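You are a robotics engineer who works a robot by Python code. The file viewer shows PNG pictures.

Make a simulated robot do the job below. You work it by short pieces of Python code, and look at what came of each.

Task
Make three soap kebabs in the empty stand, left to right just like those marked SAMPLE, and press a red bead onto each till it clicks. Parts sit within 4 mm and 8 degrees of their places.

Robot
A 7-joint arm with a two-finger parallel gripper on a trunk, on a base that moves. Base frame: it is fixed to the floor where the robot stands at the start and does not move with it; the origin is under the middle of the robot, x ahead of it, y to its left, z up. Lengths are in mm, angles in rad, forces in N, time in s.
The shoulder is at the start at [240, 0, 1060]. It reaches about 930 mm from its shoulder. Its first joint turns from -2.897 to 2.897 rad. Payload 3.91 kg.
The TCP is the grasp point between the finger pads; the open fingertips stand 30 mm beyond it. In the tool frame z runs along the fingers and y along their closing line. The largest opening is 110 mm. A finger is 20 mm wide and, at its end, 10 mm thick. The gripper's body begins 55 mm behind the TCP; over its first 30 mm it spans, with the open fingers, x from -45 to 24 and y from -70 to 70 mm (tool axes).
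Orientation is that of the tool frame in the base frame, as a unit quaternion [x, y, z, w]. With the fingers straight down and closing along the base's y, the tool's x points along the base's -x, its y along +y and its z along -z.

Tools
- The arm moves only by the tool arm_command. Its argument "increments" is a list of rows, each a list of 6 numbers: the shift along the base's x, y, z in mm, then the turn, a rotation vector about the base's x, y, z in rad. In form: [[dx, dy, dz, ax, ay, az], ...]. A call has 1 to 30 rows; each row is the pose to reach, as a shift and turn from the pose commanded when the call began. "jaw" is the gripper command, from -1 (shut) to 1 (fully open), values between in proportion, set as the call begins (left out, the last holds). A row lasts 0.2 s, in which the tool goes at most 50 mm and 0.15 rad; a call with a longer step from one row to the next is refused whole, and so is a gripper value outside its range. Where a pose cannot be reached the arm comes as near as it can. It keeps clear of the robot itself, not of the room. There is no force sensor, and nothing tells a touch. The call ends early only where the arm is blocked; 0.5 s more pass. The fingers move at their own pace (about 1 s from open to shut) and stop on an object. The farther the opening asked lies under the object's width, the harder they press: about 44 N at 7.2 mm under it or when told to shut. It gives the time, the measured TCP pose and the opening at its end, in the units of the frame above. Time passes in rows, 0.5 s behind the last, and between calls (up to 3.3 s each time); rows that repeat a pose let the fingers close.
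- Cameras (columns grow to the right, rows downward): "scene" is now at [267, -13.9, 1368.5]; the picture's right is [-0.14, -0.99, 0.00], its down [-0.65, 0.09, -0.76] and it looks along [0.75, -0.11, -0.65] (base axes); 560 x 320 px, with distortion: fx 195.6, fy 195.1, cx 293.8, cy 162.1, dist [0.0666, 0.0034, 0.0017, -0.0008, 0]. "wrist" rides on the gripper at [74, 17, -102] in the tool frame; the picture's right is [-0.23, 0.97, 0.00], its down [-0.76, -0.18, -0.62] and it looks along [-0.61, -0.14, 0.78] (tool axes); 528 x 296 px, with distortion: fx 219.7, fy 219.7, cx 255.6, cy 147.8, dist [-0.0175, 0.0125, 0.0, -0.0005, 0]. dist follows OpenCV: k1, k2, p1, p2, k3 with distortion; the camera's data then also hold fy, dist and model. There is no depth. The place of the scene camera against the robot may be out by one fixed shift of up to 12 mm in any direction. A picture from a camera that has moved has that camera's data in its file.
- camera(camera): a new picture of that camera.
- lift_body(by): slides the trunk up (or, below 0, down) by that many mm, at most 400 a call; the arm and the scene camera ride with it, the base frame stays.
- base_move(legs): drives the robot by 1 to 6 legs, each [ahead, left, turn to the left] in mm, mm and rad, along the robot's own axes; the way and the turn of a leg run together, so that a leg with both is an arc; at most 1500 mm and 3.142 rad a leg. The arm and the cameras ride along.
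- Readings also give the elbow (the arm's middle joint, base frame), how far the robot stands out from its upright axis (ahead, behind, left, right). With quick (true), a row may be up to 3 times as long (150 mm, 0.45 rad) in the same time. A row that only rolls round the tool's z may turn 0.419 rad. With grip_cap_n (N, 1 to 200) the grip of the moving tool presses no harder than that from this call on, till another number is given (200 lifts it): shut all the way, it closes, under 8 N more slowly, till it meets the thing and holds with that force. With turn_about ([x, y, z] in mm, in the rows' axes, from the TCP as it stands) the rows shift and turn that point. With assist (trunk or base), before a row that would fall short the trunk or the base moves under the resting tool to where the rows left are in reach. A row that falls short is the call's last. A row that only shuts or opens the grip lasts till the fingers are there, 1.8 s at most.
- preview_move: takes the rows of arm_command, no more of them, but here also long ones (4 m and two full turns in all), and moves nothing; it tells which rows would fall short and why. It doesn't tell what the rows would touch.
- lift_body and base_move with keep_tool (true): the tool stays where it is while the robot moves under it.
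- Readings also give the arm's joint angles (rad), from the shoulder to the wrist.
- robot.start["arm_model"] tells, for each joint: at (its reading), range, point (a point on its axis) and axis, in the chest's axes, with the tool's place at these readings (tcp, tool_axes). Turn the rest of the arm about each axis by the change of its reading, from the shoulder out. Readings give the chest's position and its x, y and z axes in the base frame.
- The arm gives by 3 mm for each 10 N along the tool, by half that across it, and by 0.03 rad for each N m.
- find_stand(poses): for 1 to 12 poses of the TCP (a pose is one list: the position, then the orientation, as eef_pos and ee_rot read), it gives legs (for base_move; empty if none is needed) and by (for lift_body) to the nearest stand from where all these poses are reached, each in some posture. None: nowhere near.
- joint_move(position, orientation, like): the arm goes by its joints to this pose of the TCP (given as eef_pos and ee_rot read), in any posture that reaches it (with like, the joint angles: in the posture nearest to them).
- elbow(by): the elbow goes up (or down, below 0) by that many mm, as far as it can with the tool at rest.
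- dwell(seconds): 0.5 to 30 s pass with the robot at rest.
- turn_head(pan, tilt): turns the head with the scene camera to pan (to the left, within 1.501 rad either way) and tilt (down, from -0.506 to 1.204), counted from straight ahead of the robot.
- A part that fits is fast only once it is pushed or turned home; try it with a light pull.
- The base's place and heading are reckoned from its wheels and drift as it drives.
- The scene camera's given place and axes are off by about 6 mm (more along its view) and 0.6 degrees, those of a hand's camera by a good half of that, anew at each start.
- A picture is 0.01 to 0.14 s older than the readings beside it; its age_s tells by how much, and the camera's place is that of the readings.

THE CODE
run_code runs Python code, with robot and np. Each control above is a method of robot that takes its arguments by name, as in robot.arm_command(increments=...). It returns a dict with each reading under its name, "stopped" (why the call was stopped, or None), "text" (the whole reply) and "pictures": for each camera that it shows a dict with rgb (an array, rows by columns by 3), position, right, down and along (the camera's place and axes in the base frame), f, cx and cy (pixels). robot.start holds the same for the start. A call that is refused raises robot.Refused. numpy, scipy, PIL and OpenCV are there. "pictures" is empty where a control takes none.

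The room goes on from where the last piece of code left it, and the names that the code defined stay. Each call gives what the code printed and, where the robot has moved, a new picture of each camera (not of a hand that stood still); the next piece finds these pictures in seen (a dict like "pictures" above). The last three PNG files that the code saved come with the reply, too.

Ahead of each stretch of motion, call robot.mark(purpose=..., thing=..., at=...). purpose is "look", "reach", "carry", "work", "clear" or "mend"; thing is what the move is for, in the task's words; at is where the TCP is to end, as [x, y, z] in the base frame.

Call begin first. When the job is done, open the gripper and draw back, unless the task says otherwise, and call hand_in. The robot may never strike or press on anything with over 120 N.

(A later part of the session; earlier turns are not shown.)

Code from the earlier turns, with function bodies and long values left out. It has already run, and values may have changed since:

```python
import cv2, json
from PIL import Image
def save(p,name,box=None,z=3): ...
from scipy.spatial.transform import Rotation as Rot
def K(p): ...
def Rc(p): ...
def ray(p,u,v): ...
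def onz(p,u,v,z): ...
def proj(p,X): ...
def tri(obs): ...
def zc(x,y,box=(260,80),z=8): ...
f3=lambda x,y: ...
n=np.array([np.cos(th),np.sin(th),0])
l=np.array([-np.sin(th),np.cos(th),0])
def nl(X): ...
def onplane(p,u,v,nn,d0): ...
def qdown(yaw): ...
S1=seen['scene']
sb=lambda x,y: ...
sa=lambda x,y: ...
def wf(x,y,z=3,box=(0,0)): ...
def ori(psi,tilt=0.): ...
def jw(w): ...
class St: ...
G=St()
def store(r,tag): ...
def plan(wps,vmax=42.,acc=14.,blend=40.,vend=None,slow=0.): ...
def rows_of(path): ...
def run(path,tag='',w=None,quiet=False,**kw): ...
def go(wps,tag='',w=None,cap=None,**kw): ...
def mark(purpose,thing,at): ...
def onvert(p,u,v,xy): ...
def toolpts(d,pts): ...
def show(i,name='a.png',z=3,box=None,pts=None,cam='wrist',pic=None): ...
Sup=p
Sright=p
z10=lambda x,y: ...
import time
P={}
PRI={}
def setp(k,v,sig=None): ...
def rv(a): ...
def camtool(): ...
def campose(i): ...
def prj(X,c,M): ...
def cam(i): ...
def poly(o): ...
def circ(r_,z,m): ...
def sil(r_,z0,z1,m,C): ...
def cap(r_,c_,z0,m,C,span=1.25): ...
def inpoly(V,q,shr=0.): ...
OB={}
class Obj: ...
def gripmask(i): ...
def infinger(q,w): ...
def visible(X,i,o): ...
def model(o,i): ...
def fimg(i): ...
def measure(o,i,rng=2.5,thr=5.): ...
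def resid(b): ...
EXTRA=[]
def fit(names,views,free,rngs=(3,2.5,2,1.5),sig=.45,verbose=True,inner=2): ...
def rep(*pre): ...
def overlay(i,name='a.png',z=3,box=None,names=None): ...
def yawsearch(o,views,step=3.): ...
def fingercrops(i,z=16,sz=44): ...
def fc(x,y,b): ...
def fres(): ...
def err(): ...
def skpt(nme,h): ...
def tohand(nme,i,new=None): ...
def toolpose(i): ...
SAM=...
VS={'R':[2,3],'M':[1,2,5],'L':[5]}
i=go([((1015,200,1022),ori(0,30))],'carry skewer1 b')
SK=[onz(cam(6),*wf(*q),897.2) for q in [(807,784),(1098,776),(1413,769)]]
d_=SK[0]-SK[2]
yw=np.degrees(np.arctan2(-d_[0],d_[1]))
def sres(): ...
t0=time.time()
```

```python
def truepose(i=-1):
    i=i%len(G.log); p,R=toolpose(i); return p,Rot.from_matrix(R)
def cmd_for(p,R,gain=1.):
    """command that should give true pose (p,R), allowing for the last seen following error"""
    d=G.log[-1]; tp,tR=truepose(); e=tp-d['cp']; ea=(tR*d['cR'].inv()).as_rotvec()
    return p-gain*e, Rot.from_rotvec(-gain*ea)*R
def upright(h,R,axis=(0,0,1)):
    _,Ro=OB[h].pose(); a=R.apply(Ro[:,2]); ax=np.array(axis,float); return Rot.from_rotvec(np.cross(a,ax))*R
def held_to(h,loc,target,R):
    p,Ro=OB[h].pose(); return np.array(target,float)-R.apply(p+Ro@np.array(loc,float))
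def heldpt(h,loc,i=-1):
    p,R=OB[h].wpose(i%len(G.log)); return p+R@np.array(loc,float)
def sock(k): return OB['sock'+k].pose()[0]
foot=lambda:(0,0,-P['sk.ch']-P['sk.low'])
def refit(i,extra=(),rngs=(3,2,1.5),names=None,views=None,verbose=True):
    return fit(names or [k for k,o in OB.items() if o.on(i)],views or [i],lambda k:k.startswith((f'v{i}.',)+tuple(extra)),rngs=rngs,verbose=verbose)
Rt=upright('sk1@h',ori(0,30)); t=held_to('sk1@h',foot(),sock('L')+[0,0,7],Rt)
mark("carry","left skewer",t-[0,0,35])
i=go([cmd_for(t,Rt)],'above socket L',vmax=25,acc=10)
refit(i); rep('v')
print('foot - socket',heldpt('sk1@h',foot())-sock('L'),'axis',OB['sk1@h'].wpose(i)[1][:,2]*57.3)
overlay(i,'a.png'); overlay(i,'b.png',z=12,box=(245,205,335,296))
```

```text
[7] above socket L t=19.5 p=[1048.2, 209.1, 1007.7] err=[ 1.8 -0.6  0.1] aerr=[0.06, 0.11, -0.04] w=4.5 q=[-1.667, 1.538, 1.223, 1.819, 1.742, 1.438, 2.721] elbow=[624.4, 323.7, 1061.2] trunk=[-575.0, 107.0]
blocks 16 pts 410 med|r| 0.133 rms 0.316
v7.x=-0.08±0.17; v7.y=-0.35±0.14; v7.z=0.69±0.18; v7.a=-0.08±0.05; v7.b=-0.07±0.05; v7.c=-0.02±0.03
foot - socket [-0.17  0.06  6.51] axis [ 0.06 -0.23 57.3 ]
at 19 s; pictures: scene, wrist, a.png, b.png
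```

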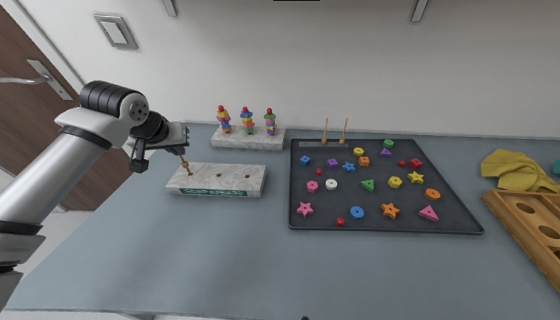

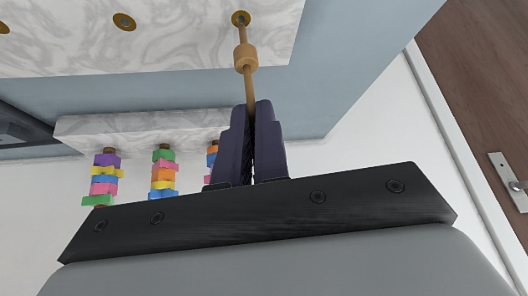

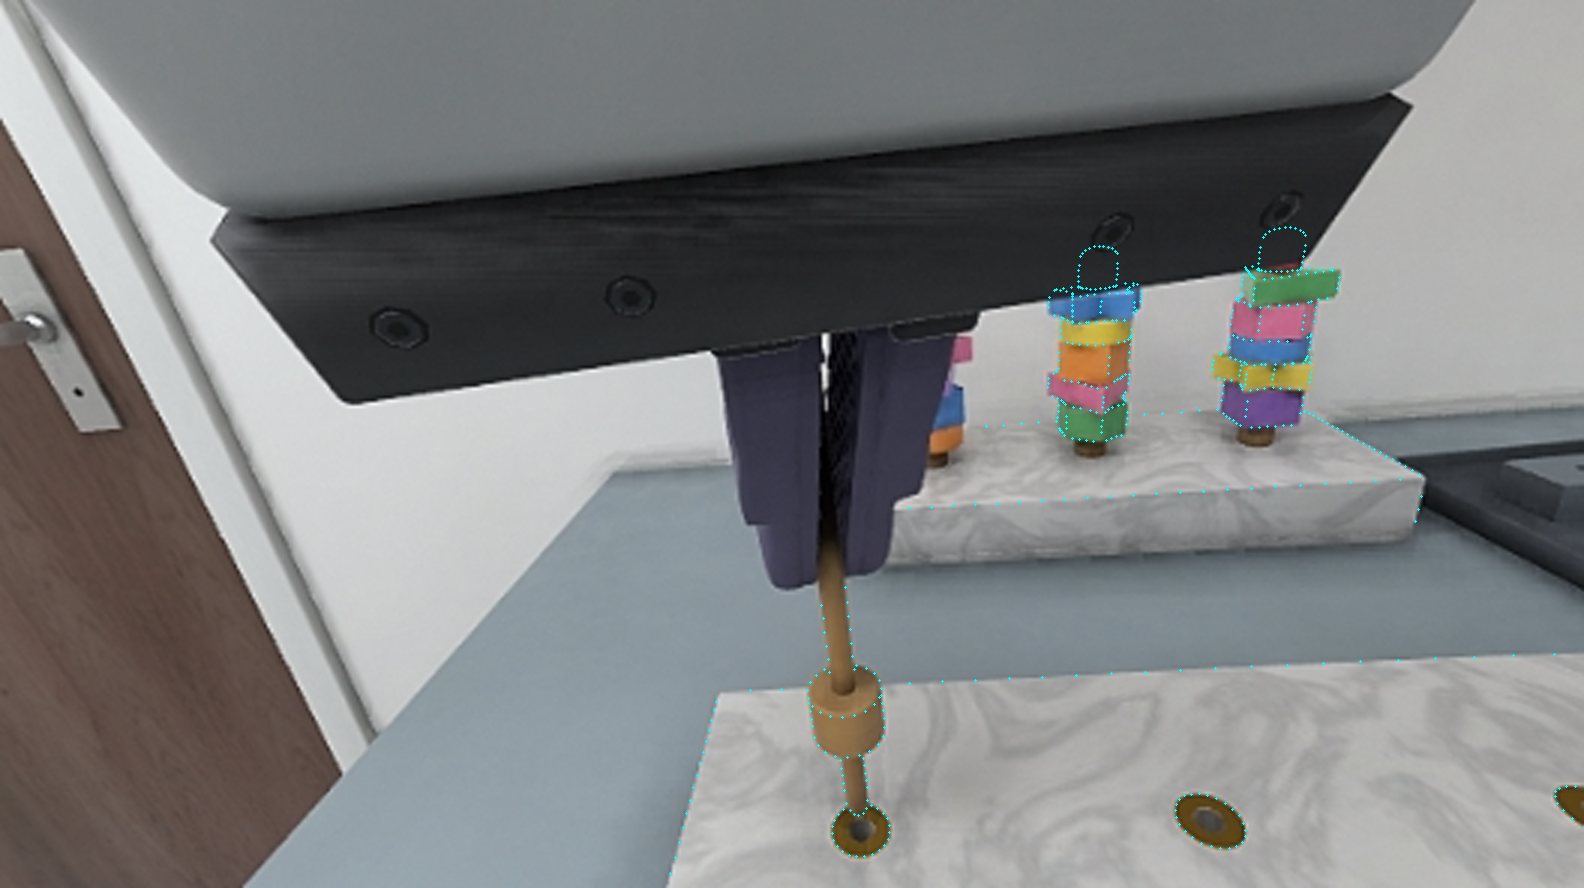

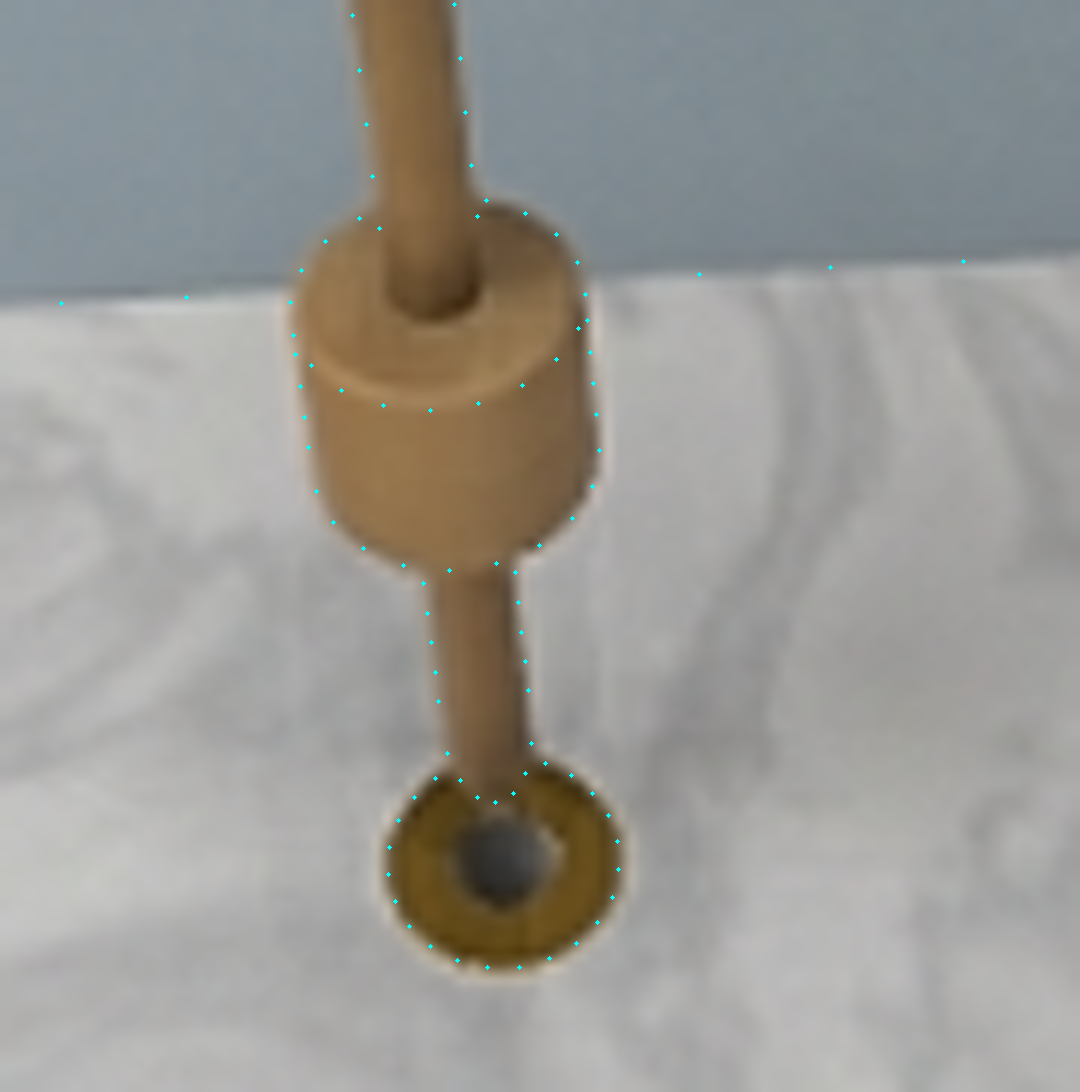

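```python
def heldfit(h,i,sig=3.,st=2.):
    for k in 'xyz': PRI[f'{h}.{k}']=(P[f'{h}.{k}'],sig)
    for k in ('ta','tb'): PRI[f'{h}.{k}']=(P[f'{h}.{k}'],st)
c=heldpt('sk1@h',(0,0,0)); dxy=sock('L')-heldpt('sk1@h',foot())
t=G.p+[dxy[0],dxy[1],911.8-c[2]]
mark("carry","left skewer",t)
i=go([(t,None)],'insert L',vmax=8,acc=5)
refit(i); rep('v'); print('collar top',heldpt('sk1@h',(0,0,0)),'true-cmd',truepose()[0]-G.p)
overlay(i,'b.png',z=12,box=(235,185,335,276))
```

```text
[8] insert L t=20.9 p=[1048.1, 209.4, 972.4] err=[ 1.5 -0.3 -1. ] aerr=[0.06, 0.11, -0.04] w=4.5 q=[-1.681, 1.491, 1.271, 1.847, 1.792, 1.405, 2.714] elbow=[622.0, 327.2, 1037.7] trunk=[-575.0, 107.0]
blocks 10 pts 276 med|r| 0.143 rms 0.327
v8.x=-0.14±0.19; v8.y=-0.60±0.15; v8.z=0.16±0.16; v8.a=-0.08±0.05; v8.b=-0.09±0.06; v8.c=-0.05±0.04
collar top [1053.62  209.06  911.21] true-cmd [ 1.44 -0.91 -0.34]
at 21 s; pictures: scene, wrist, b.png
```

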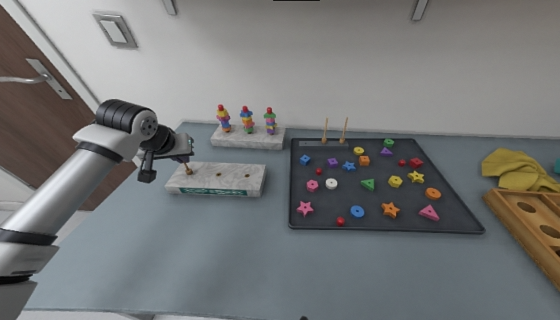

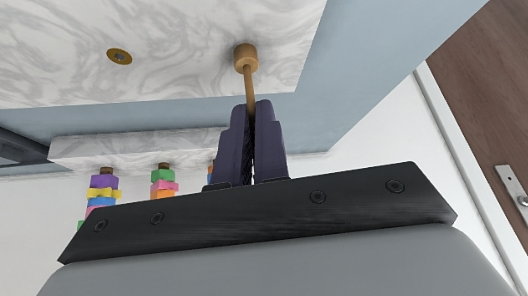

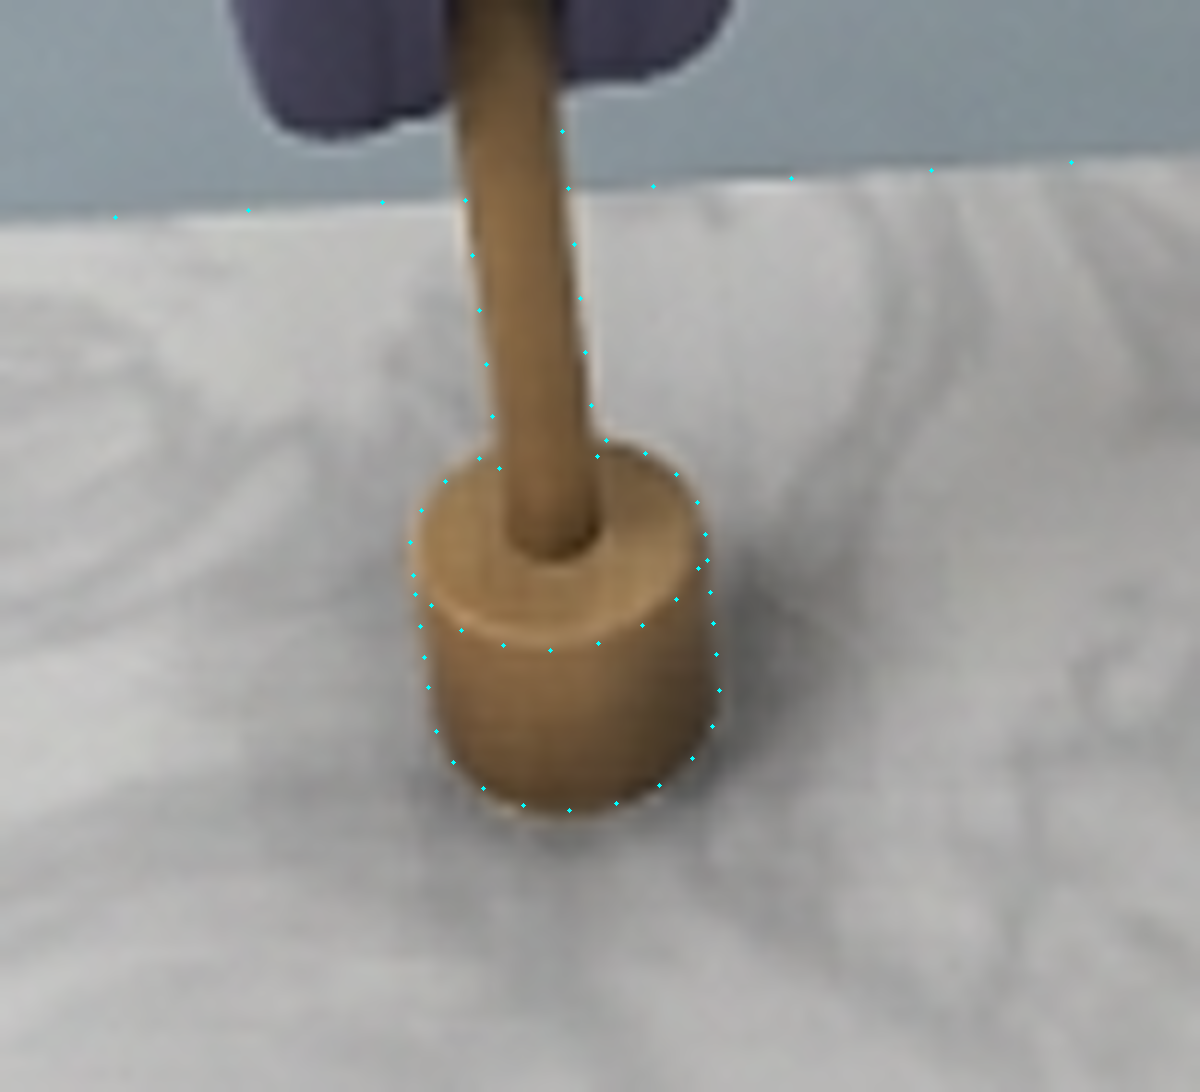

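```python
t=G.p+[0.6,0.2,-4.5]
mark("work","left skewer",t)
i=go([(t,None)],'press L',vmax=4,acc=4)
heldfit('sk1@h',i,1.,.5); OB['sk1@h'].views[1]=i-1
hp=OB['sk1@h']; h2=Obj('sk1@h2','sk',hp.pose()[0],views=(i,9999),frame='tool',tilt=True,base=hp.pose()[1]); 
for k in 'xyz': PRI['sk1@h2.'+k]=(P['sk1@h2.'+k],.7)
refit(i,['sk1@h2']); rep('v','sk1@'); print('collar top',heldpt('sk1@h2',(0,0,0)),'true-cmd',truepose()[0]-G.p)
overlay(i,'b.png',z=12,box=(235,185,335,276))
```

```text
[9] press L t=21.7 p=[1048.0, 208.1, 972.0] err=[ 0.8 -1.8  3.1] aerr=[-0.08, -0.14, 0.04] w=4.5 q=[-1.681, 1.487, 1.274, 1.847, 1.794, 1.401, 2.716] elbow=[619.9, 327.8, 1040.3] trunk=[-575.0, 107.0]
blocks 10 pts 271 med|r| 0.154 rms 0.315
v9.x=-0.56±0.20; v9.y=0.28±0.15; v9.z=-0.37±0.16; v9.a=-0.03±0.05; v9.b=-0.07±0.06; v9.c=-0.08±0.04; sk1@h2.x=26.15±0.20; sk1@h2.y=0.01±0.12; sk1@h2.z=56.30±0.62; sk1@h2.ta=0.15±0.56; sk1@h2.tb=0.63±1.09
collar top [1053.74  209.    910.1 ] true-cmd [ 0.7  -1.08  3.  ]
at 22 s; pictures: scene, wrist, b.png
```

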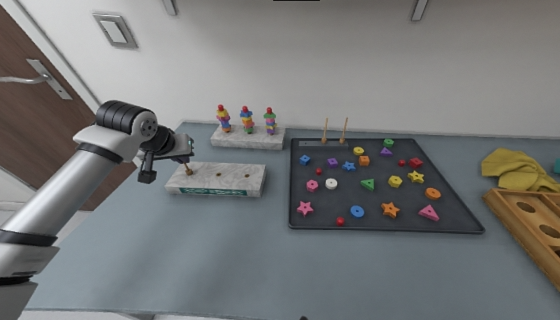

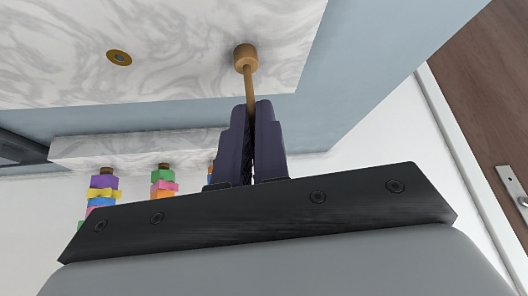

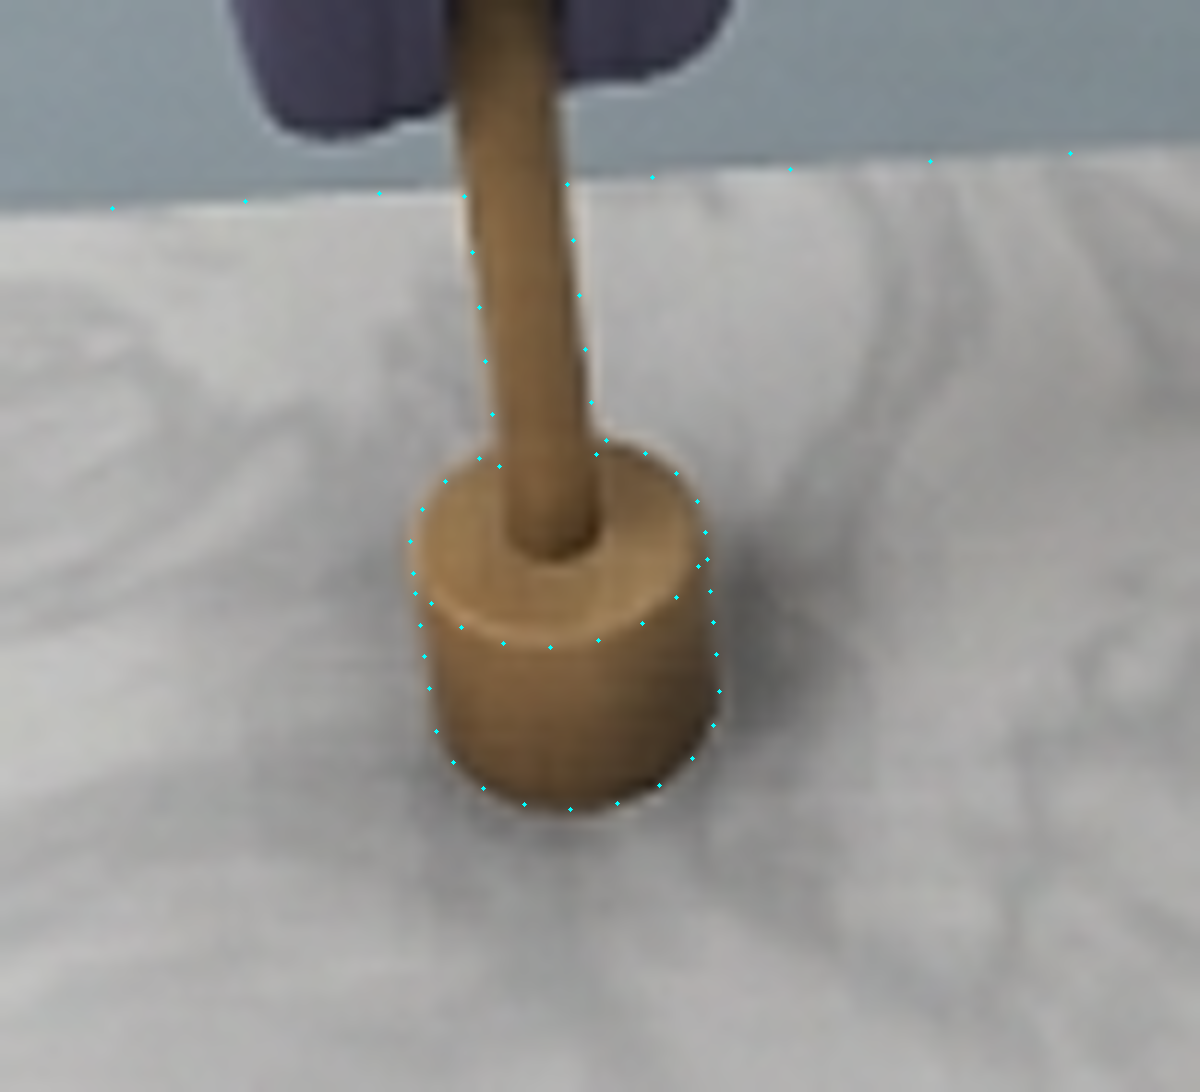

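```python
t=G.p+[-0.9,-0.2,3.4+2.0]
mark("work","left skewer",t)
i=go([(t,None)],'pull L',vmax=4,acc=4)
refit(i); rep('v'); print('collar top',heldpt('sk1@h2',(0,0,0)),'true-cmd',truepose()[0]-G.p)
```

```text
[10] pull L t=22.6 p=[1048.3, 208.6, 973.7] err=[ 2.  -1.1 -0.6] aerr=[-0.08, -0.0, 0.04] w=4.5 q=[-1.681, 1.492, 1.271, 1.845, 1.791, 1.405, 2.716] elbow=[622.2, 323.3, 1040.7] trunk=[-575.0, 107.0]
blocks 10 pts 279 med|r| 0.16 rms 0.332
v10.x=0.15±0.20; v10.y=0.13±0.15; v10.z=0.43±0.16; v10.a=-0.02±0.05; v10.b=-0.05±0.06; v10.c=-0.08±0.04
collar top [1053.68  209.3   912.21] true-cmd [ 1.64 -0.66 -0.29]
at 23 s; pictures: scene, wrist
```

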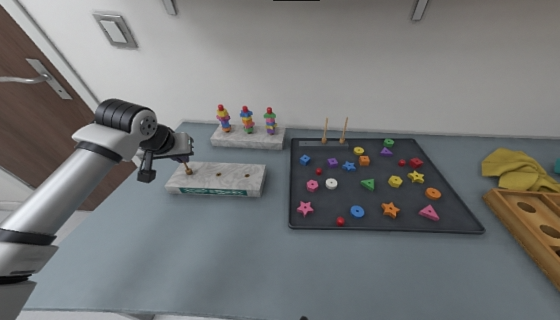

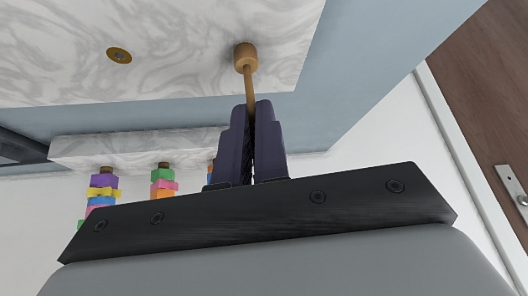

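```python
def ortho(nme,i,face='top',res=4):
    o=OB[nme];p,R=o.pose();h=P[nme+'.h']
    if face=='top':
        a,b=np.meshgrid(np.arange(60,-60,-1/res),np.arange(145,-145,-1/res),indexing='ij'); L=np.c_[a.ravel(),b.ravel(),np.full(a.size,h)]
    else:
        a,b=np.meshgrid(np.arange(h+4,-6,-1/res),np.arange(145,-145,-1/res),indexing='ij'); L=np.c_[np.full(a.size,-55),b.ravel(),a.ravel()]
    uv=prj(L@R.T+p,*campose(i)).astype(np.float32)
    im=cv2.remap(G.log[i]['wrist']['rgb'],uv[:,0].reshape(a.shape),uv[:,1].reshape(a.shape),cv2.INTER_CUBIC)
    return np.clip((im.astype(float)-140)*2.5,0,255).astype(np.uint8)
Image.fromarray(np.vstack([ortho('stand',6),ortho('sstand',5),ortho('sstand',5,'front')])).save('a.png')
Image.fromarray(np.vstack([ortho('sstand',1),ortho('sstand',2),ortho('sstand',6,'front')])).save('b.png')
save(G.log[7]['scene'],'c.png',(155,95,300,205),z=10)
```

```text
at 23 s; pictures: a.png, b.png, c.png
```

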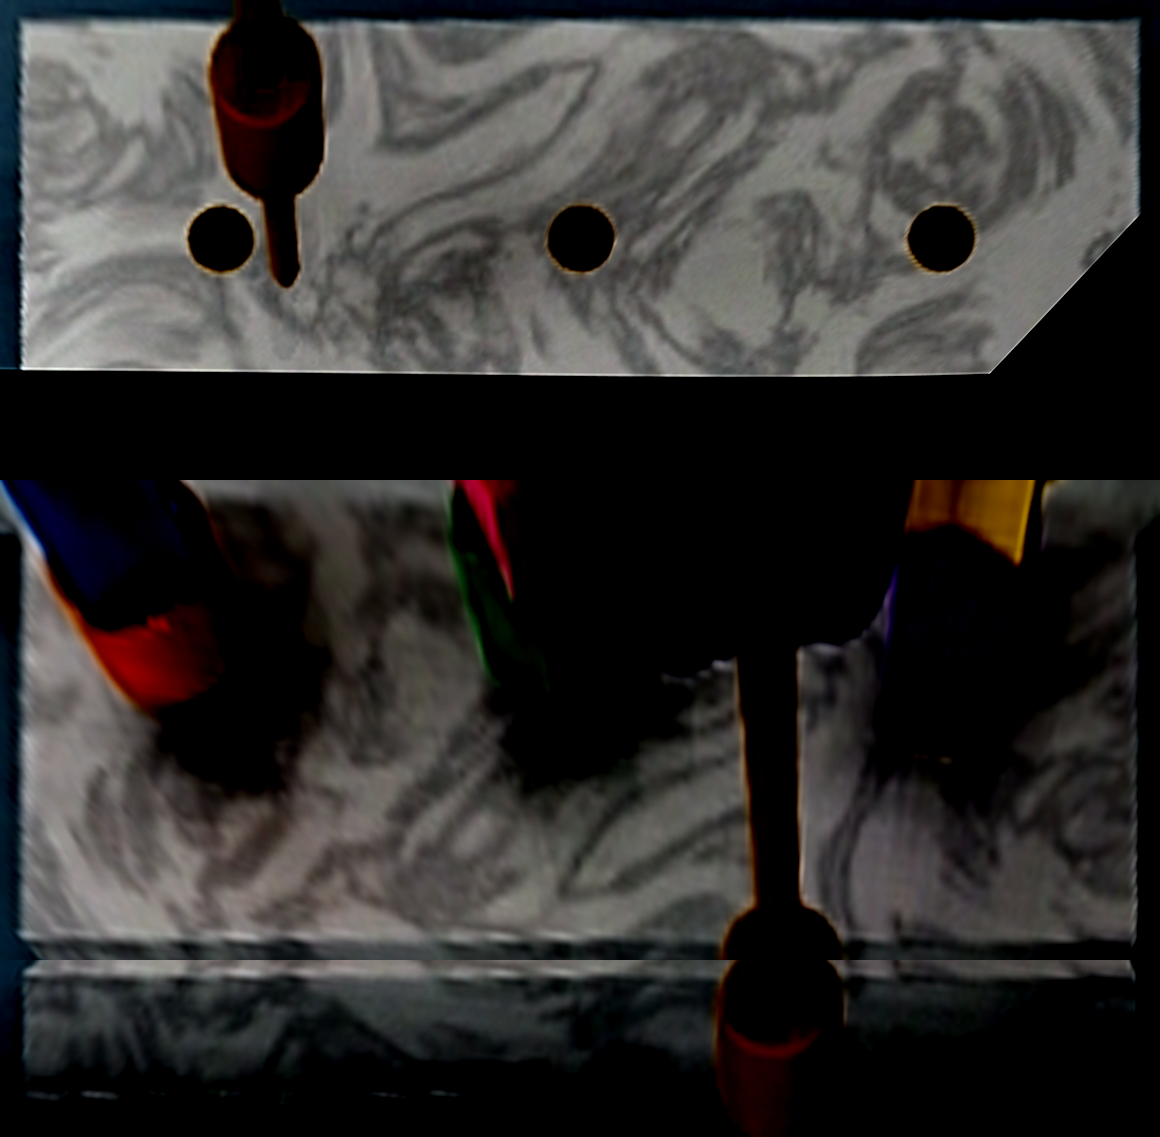

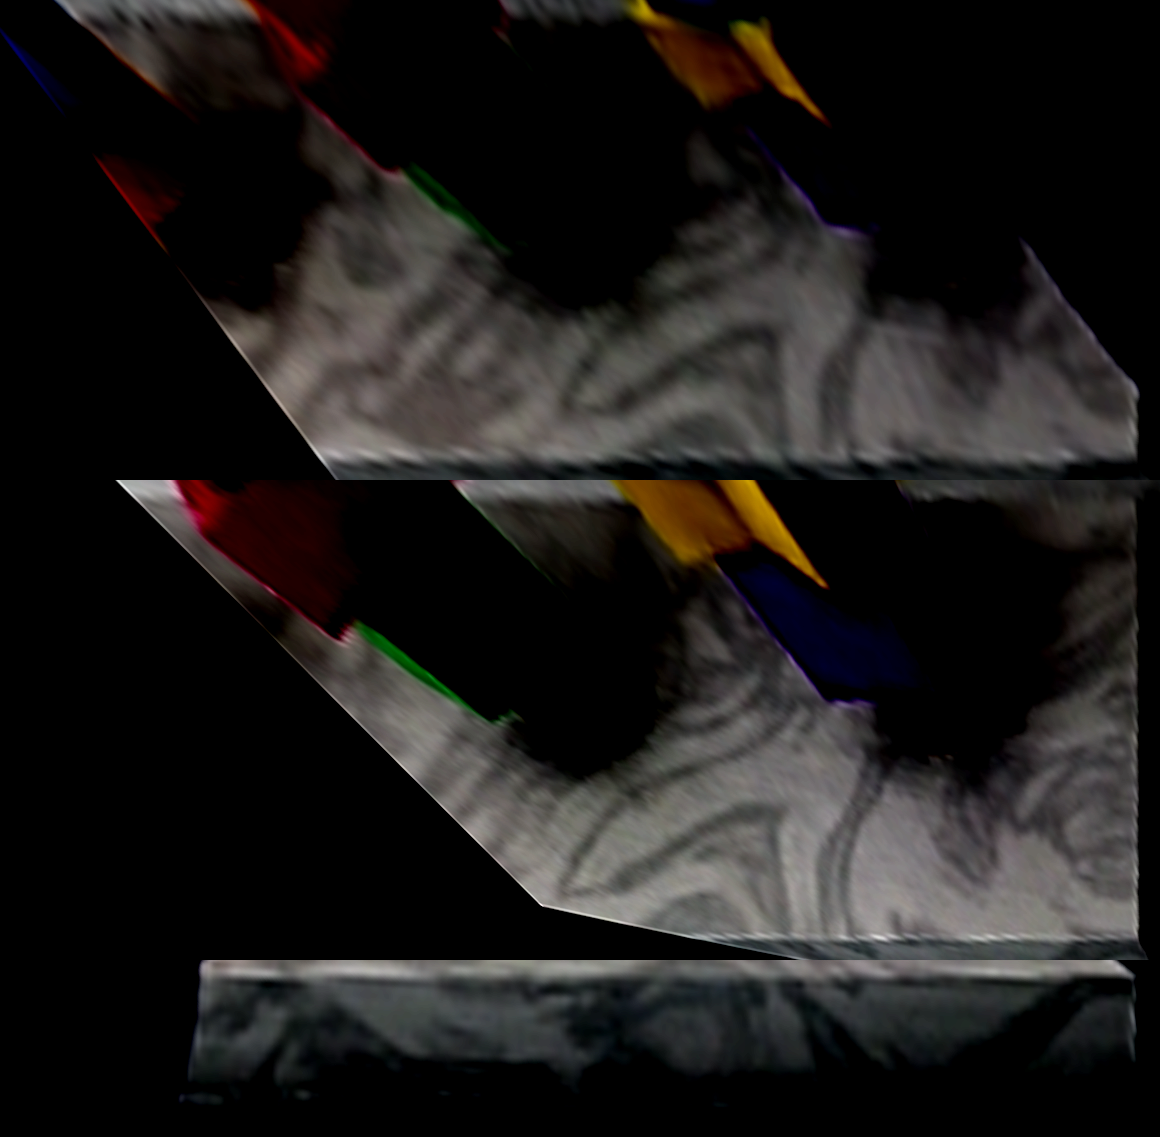

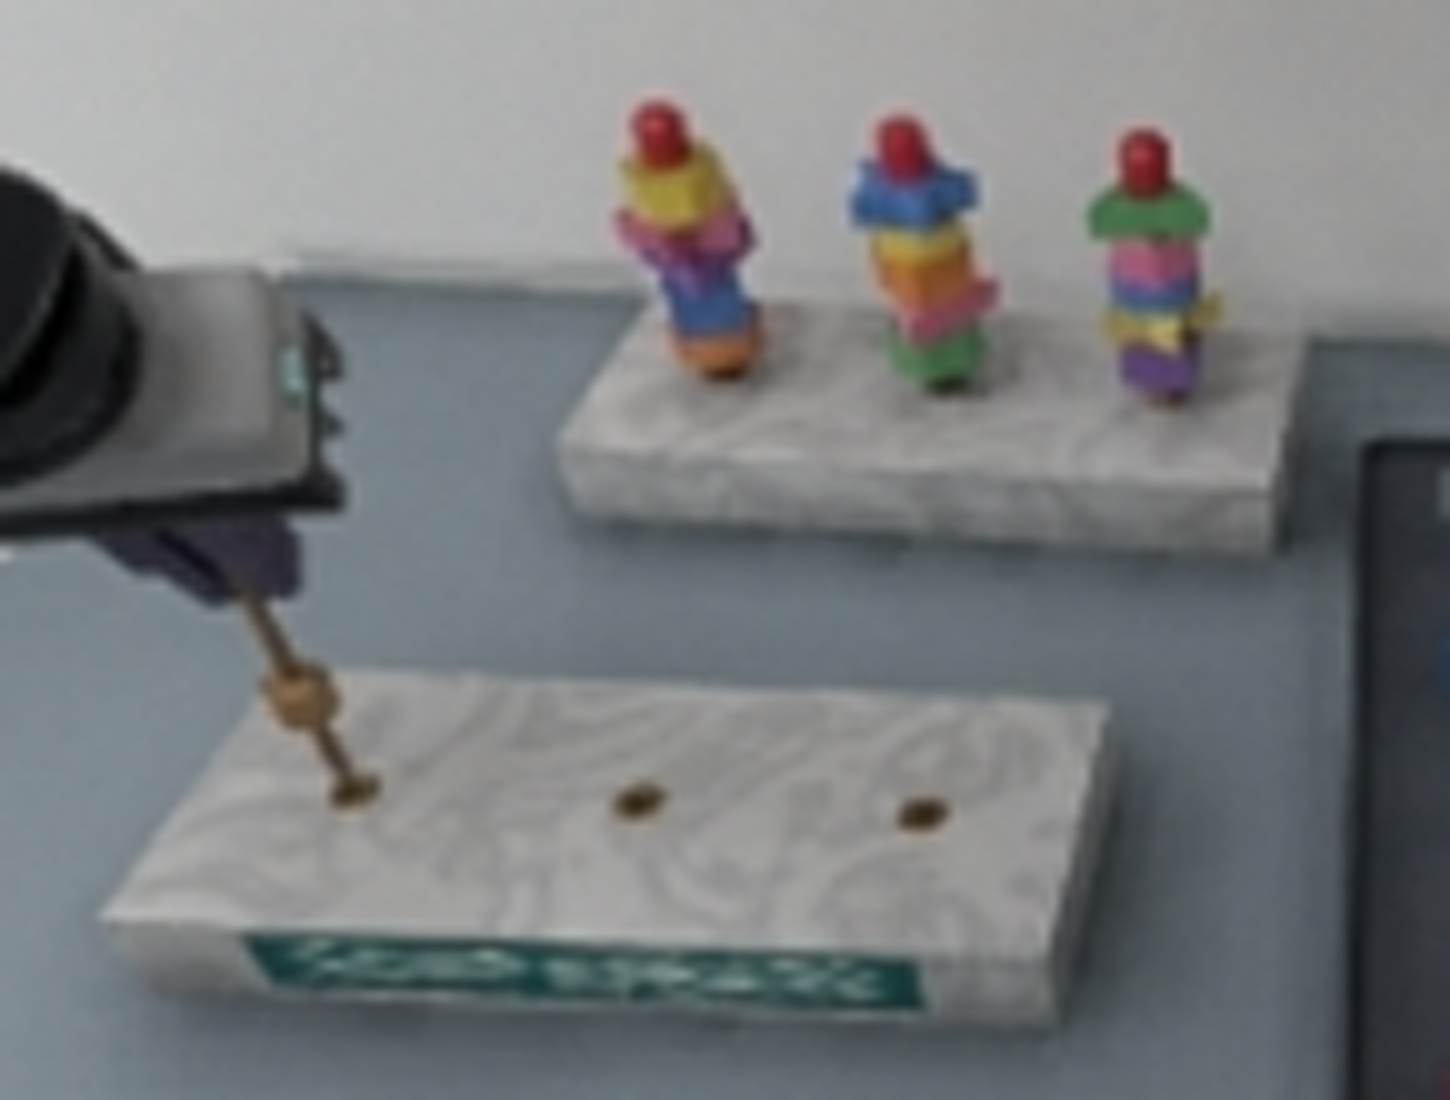

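```python
t=G.p+[0,0,-2.4]
mark("carry","left skewer",t)
i=run([(t,G.R)],'seat L')
mark("clear","left skewer",t+[0,0,100])
i=run([(G.p,G.R)],'open L',w=40)
OB['sk1@h2'].views[1]=i-1
setp('kz',910.1,1.)
Obj('kL','sk',(*sock('L')[:2],910.1),views=(i,9999),zf=['kz'],tilt=True)
refit(i,['kL','kz']); rep('kL','kz')
r=robot.lift_body(by=100); print(r['text'])
G.p=G.p+[0,0,100]
# shelf
print('bracket top',nl(onplane(Sup,*f3(1098,468),n,1290)),nl(onplane(Sup,*f3(502,468),n,1290)))
cw=onz(Sright,*f3(862,515),863); print('corner',nl(cw)); print('shelf end',nl(onplane(Sright,*f3(965,272),l,cw@l)),nl(onplane(Sright,*f3(862,276),l,cw@l)))
```

```text
[11] seat L t=23.3 p=[1048.6, 208.7, 972.1] err=[ 2.3 -1.   0.2] aerr=[0.03, -0.14, 0.07] w=4.5 q=[-1.684, 1.489, 1.274, 1.848, 1.796, 1.4, 2.714] elbow=[619.9, 324.4, 1037.6] trunk=[-575.0, 107.0]
[12] open L t=24.0 p=[1047.3, 209.0, 971.4] err=[ 1.  -0.7 -0.5] aerr=[0.03, -0.14, 0.07] w=39.6 q=[-1.684, 1.487, 1.274, 1.85, 1.796, 1.398, 2.714] elbow=[618.7, 321.2, 1038.1] trunk=[-575.0, 107.0]
blocks 10 pts 296 med|r| 0.132 rms 0.269
kL.x=1053.97±0.78; kL.y=209.19±0.19; kz=909.86±0.76; kL.ta=0.13±0.21; kL.tb=0.88±1.09
clock: 25.9
eef_pos: [1047.6, 210.3, 1070.6]
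ee_rot: [0.0, 0.965, 0.003, 0.261]
width: 39.6
joint angles: [-1.684, 1.482, 1.271, 1.852, 1.801, 1.403, 2.714]
elbow: [622.4, 322.9, 1135.5]
trunk travel left (down, up): [-675.0, 7.0]
robot x, y, heading: [289.4, 43.7, -0.293]
stands out: [707.0, 340.0, 426.0, 340.0]
chest position: [427.6, 5.4, 1158.2]
chest axes: [[0.9578, -0.2873, -0.0002], [0.2873, 0.9578, -0.0001], [0.0002, 0.0, 1.0]]
head pan, tilt: [0.098, 0.75]
bracket top [1290.   -175.28 1385.79] [1290.    558.07 1386.78]
corner [ 1271.99 -1014.99   863.  ]
shelf end [ 1029.16 -1014.99  1406.15] [ 1263.55 -1014.99  1398.79]
at 26 s; pictures: scene, wrist
```

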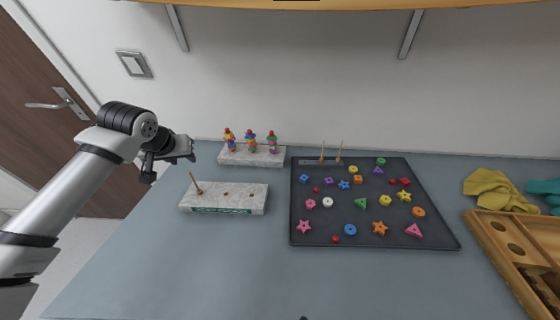

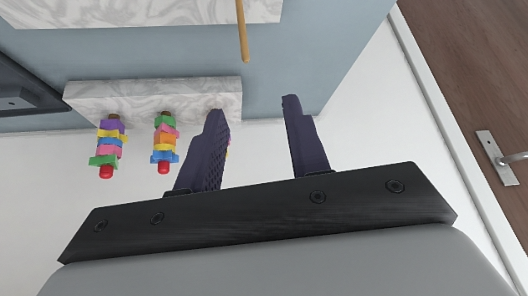

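```python
pk=1185*n+320*l+np.array([0,0,1072]); print(pk)
path=plan([(pk,ori(15,6))])
pv=robot.preview_move(increments=rows_of(path)); print(pv['text'])
if 'every row' in pv['text']:
    mark("look","kebabs marked SAMPLE",pk)
    i=run(path,'peek',w=60)
    show(i)
```

```text
[1227.43   -6.17 1072.  ]
every row is in reach
[13] peek t=28.3 p=[1228.7, -7.3, 1072.0] err=[ 1.3 -1.1  0. ] aerr=[-0.1, 0.09, -0.16] w=59.6 q=[-0.686, 1.691, 1.415, 0.754, 1.662, 1.679, 2.524] elbow=[864.7, 81.2, 1207.2] trunk=[-675.0, 7.0]
at 28 s; pictures: scene, wrist, a.png
```

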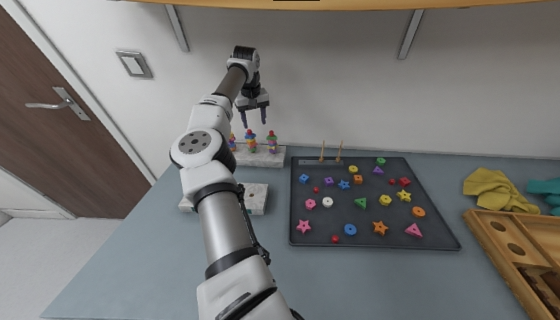

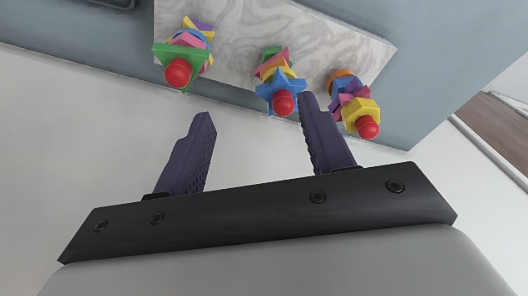

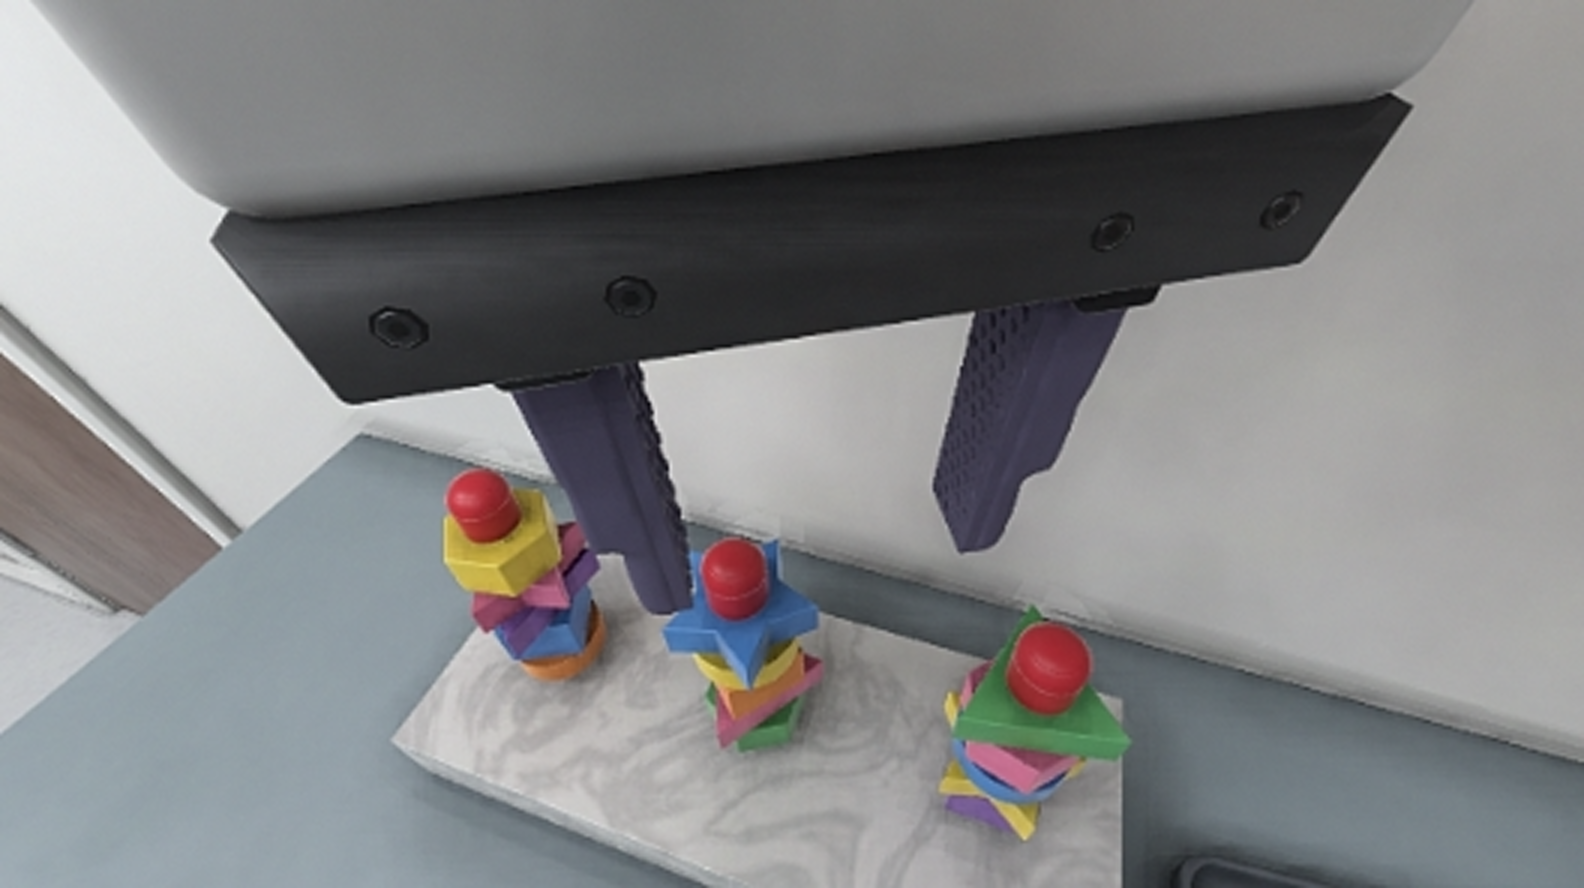

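```python
show(13,'a.png',z=8,box=(190,160,400,260))
for e in EXTRA[1:]: pass
def sres():
    a,b,c=[np.array([P[f'sock{k}.x'],P[f'sock{k}.y']]) for k in 'LMR']
    return np.r_[(np.linalg.norm(a-c)-180)/.2,((a+c)/2-b)/.1,(P['st.z']-P['table.z']-P['stand.h'])/.5]
EXTRA[1]=(sres,EXTRA[1][1])
refit(13,rngs=(4,3,2))
t0=time.time()
fit(list(OB),[0,1,2,3,5,6,7,12,13],lambda k:True,rngs=(2,1.5))
rep('he.','sk.','sock','st','sst','table','samp','v13','tray','kL','kz','sb','bead'); print(time.time()-t0)
overlay(13,'b.png',z=5,box=(120,140,400,296))
```

```text
blocks 19 pts 503 med|r| 0.189 rms 0.455
blocks 163 pts 5335 med|r| 0.142 rms 0.327
tray.z=864.62±0.57; he.x=76.72±0.36; he.y=19.92±0.22; he.z=-104.86±0.59; he.a=-0.40±0.07; he.b=-0.16±0.06; he.c=-0.41±0.05; he.f=219.74±0.23; he.cx=255.41±0.20; he.cy=147.61±0.24; he.gap=1.15±0.20; he.fw=9.86±0.12; he.fz=29.87±0.37; star.R=24.62±0.07; star.r=13.30±0.10; star.h=13.73±0.09; sk.r=2.94±0.03; sk.L=94.94±0.33; sk.tip=4.30±0.94; sk.cr=8.94±0.04; sk.ch=12.38±0.14; sk.low=29.44±0.77; sk.ltip=5.68±2.26; beadA.x=1003.65±0.62; beadA.y=-201.30±0.39; bead.R=9.25±0.05; bead.h=13.48±0.39; bead.d=6.70±0.47; beadB.x=988.25±0.73; beadB.y=-501.32±0.75; beadC.x=811.47±0.67; beadC.y=-203.40±0.50; samp.z=911.85±0.52; v13.x=0.01±0.34; v13.y=0.37±0.31; v13.z=-0.47±0.33; v13.a=0.06±0.06; v13.b=-0.04±0.07; v13.c=0.03±0.07; sb.z=1.62±0.12; sstand.x=1246.98±0.64; sstand.y=19.61±0.34; table.z=863.07±1.64; sstand.yaw=-16.43±0.09; sstand.w=110.01±0.34; sstand.l=279.80±0.34; sstand.h=34.03±1.59; sockL.x=1054.09±0.62; sockL.y=209.57±0.33; st.z=897.23±0.52; sock.R=7.85±0.05; sock.r=3.50±10.00; sockM.x=1031.12±0.57; sockM.y=122.53±0.34; sockR.x=1008.17±0.55; sockR.y=35.50±0.38; stand.x=1030.91±0.68; stand.y=122.67±0.30; stand.yaw=-14.78±0.11; stand.w=109.89±0.58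; stand.l=279.81±0.37; stand.h=34.08±1.58; kL.x=1054.12±0.91; kL.y=209.37±0.35; kz=909.89±0.79; kL.ta=0.12±0.22; kL.tb=0.76±1.11
20.773762226104736
at 28 s; pictures: a.png, b.png
```

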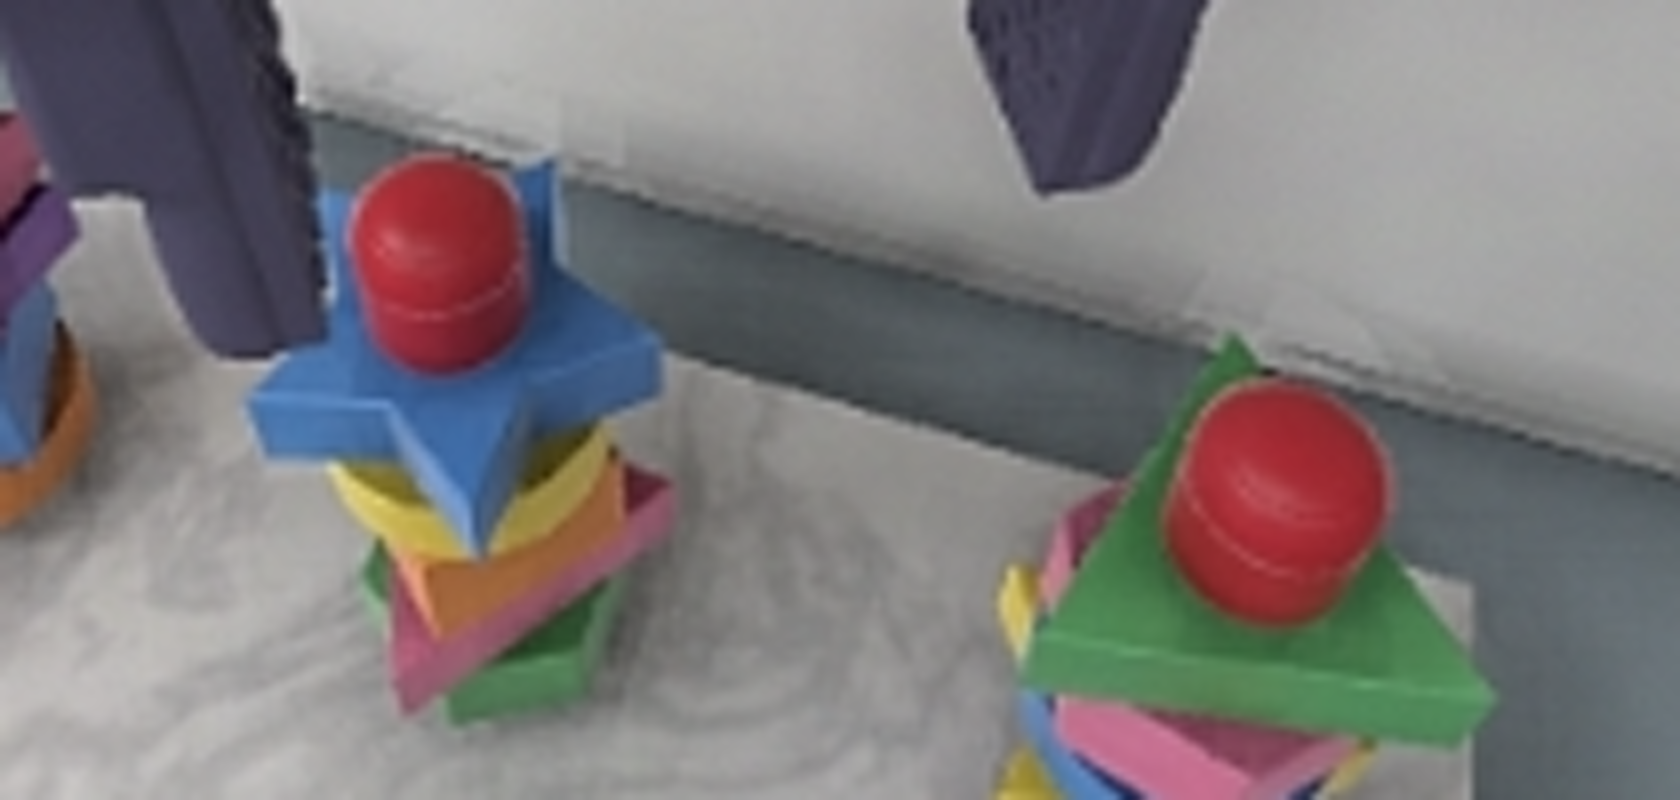

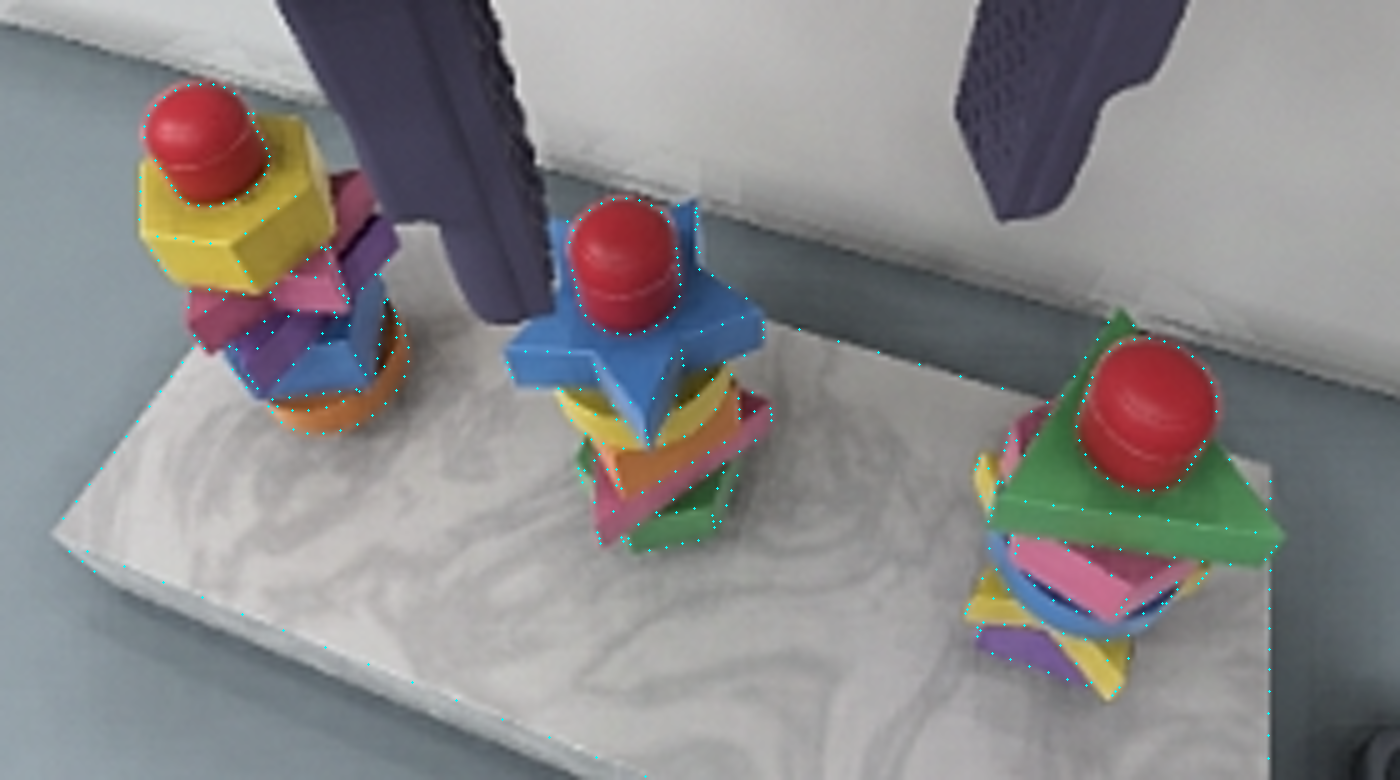

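```python
def reach_skewer(nme,psi,pre=()):
    Rg=ori(psi,30); g=skpt(nme,51)-Rg.apply([0,0,12]); via=g-Rg.apply([0,0,70])+[0,0,18]
    mark("reach","skewer",g)
    e0=np.array([0.4,-0.4,-0.6])
    i=go(list(pre)+[(via-e0,Rg),(g-e0,Rg)],'at '+nme,w=44,blend=30,vend=14,slow=25)
    refit(i,rngs=(5,3,2,1.5)); tp,tR=toolpose(i); q=(skpt(nme,51)-tp)@tR; print('skewer in tool',q)
    return i,q
def grip_skewer(nme,q):
    tp,tR=toolpose(len(G.log)-1)
    i=run([(G.p+tR@np.array([0,q[1],0]),G.R)],'grip '+nme,w=0,grip_cap_n=40)
    refit(i); h=tohand(nme,i); print('held',h.pose()[0]); return i
i,q=reach_skewer('sk2',-11)
overlay(i,'a.png')
```

```text
[14] at sk2 t=31.3 p=[1131.8, -259.5, 968.0] err=[ 0.7 -0.7 -0.3] aerr=[-0.14, 0.1, 0.03] w=43.4 q=[-0.689, 1.515, 1.555, 1.599, 2.077, 1.314, 2.079] elbow=[868.6, 82.9, 1141.4] trunk=[-675.0, 7.0]
blocks 7 pts 266 med|r| 0.147 rms 0.267
skewer in tool [ 0.04  0.17 11.52]
at 31 s; pictures: scene, wrist, a.png
```

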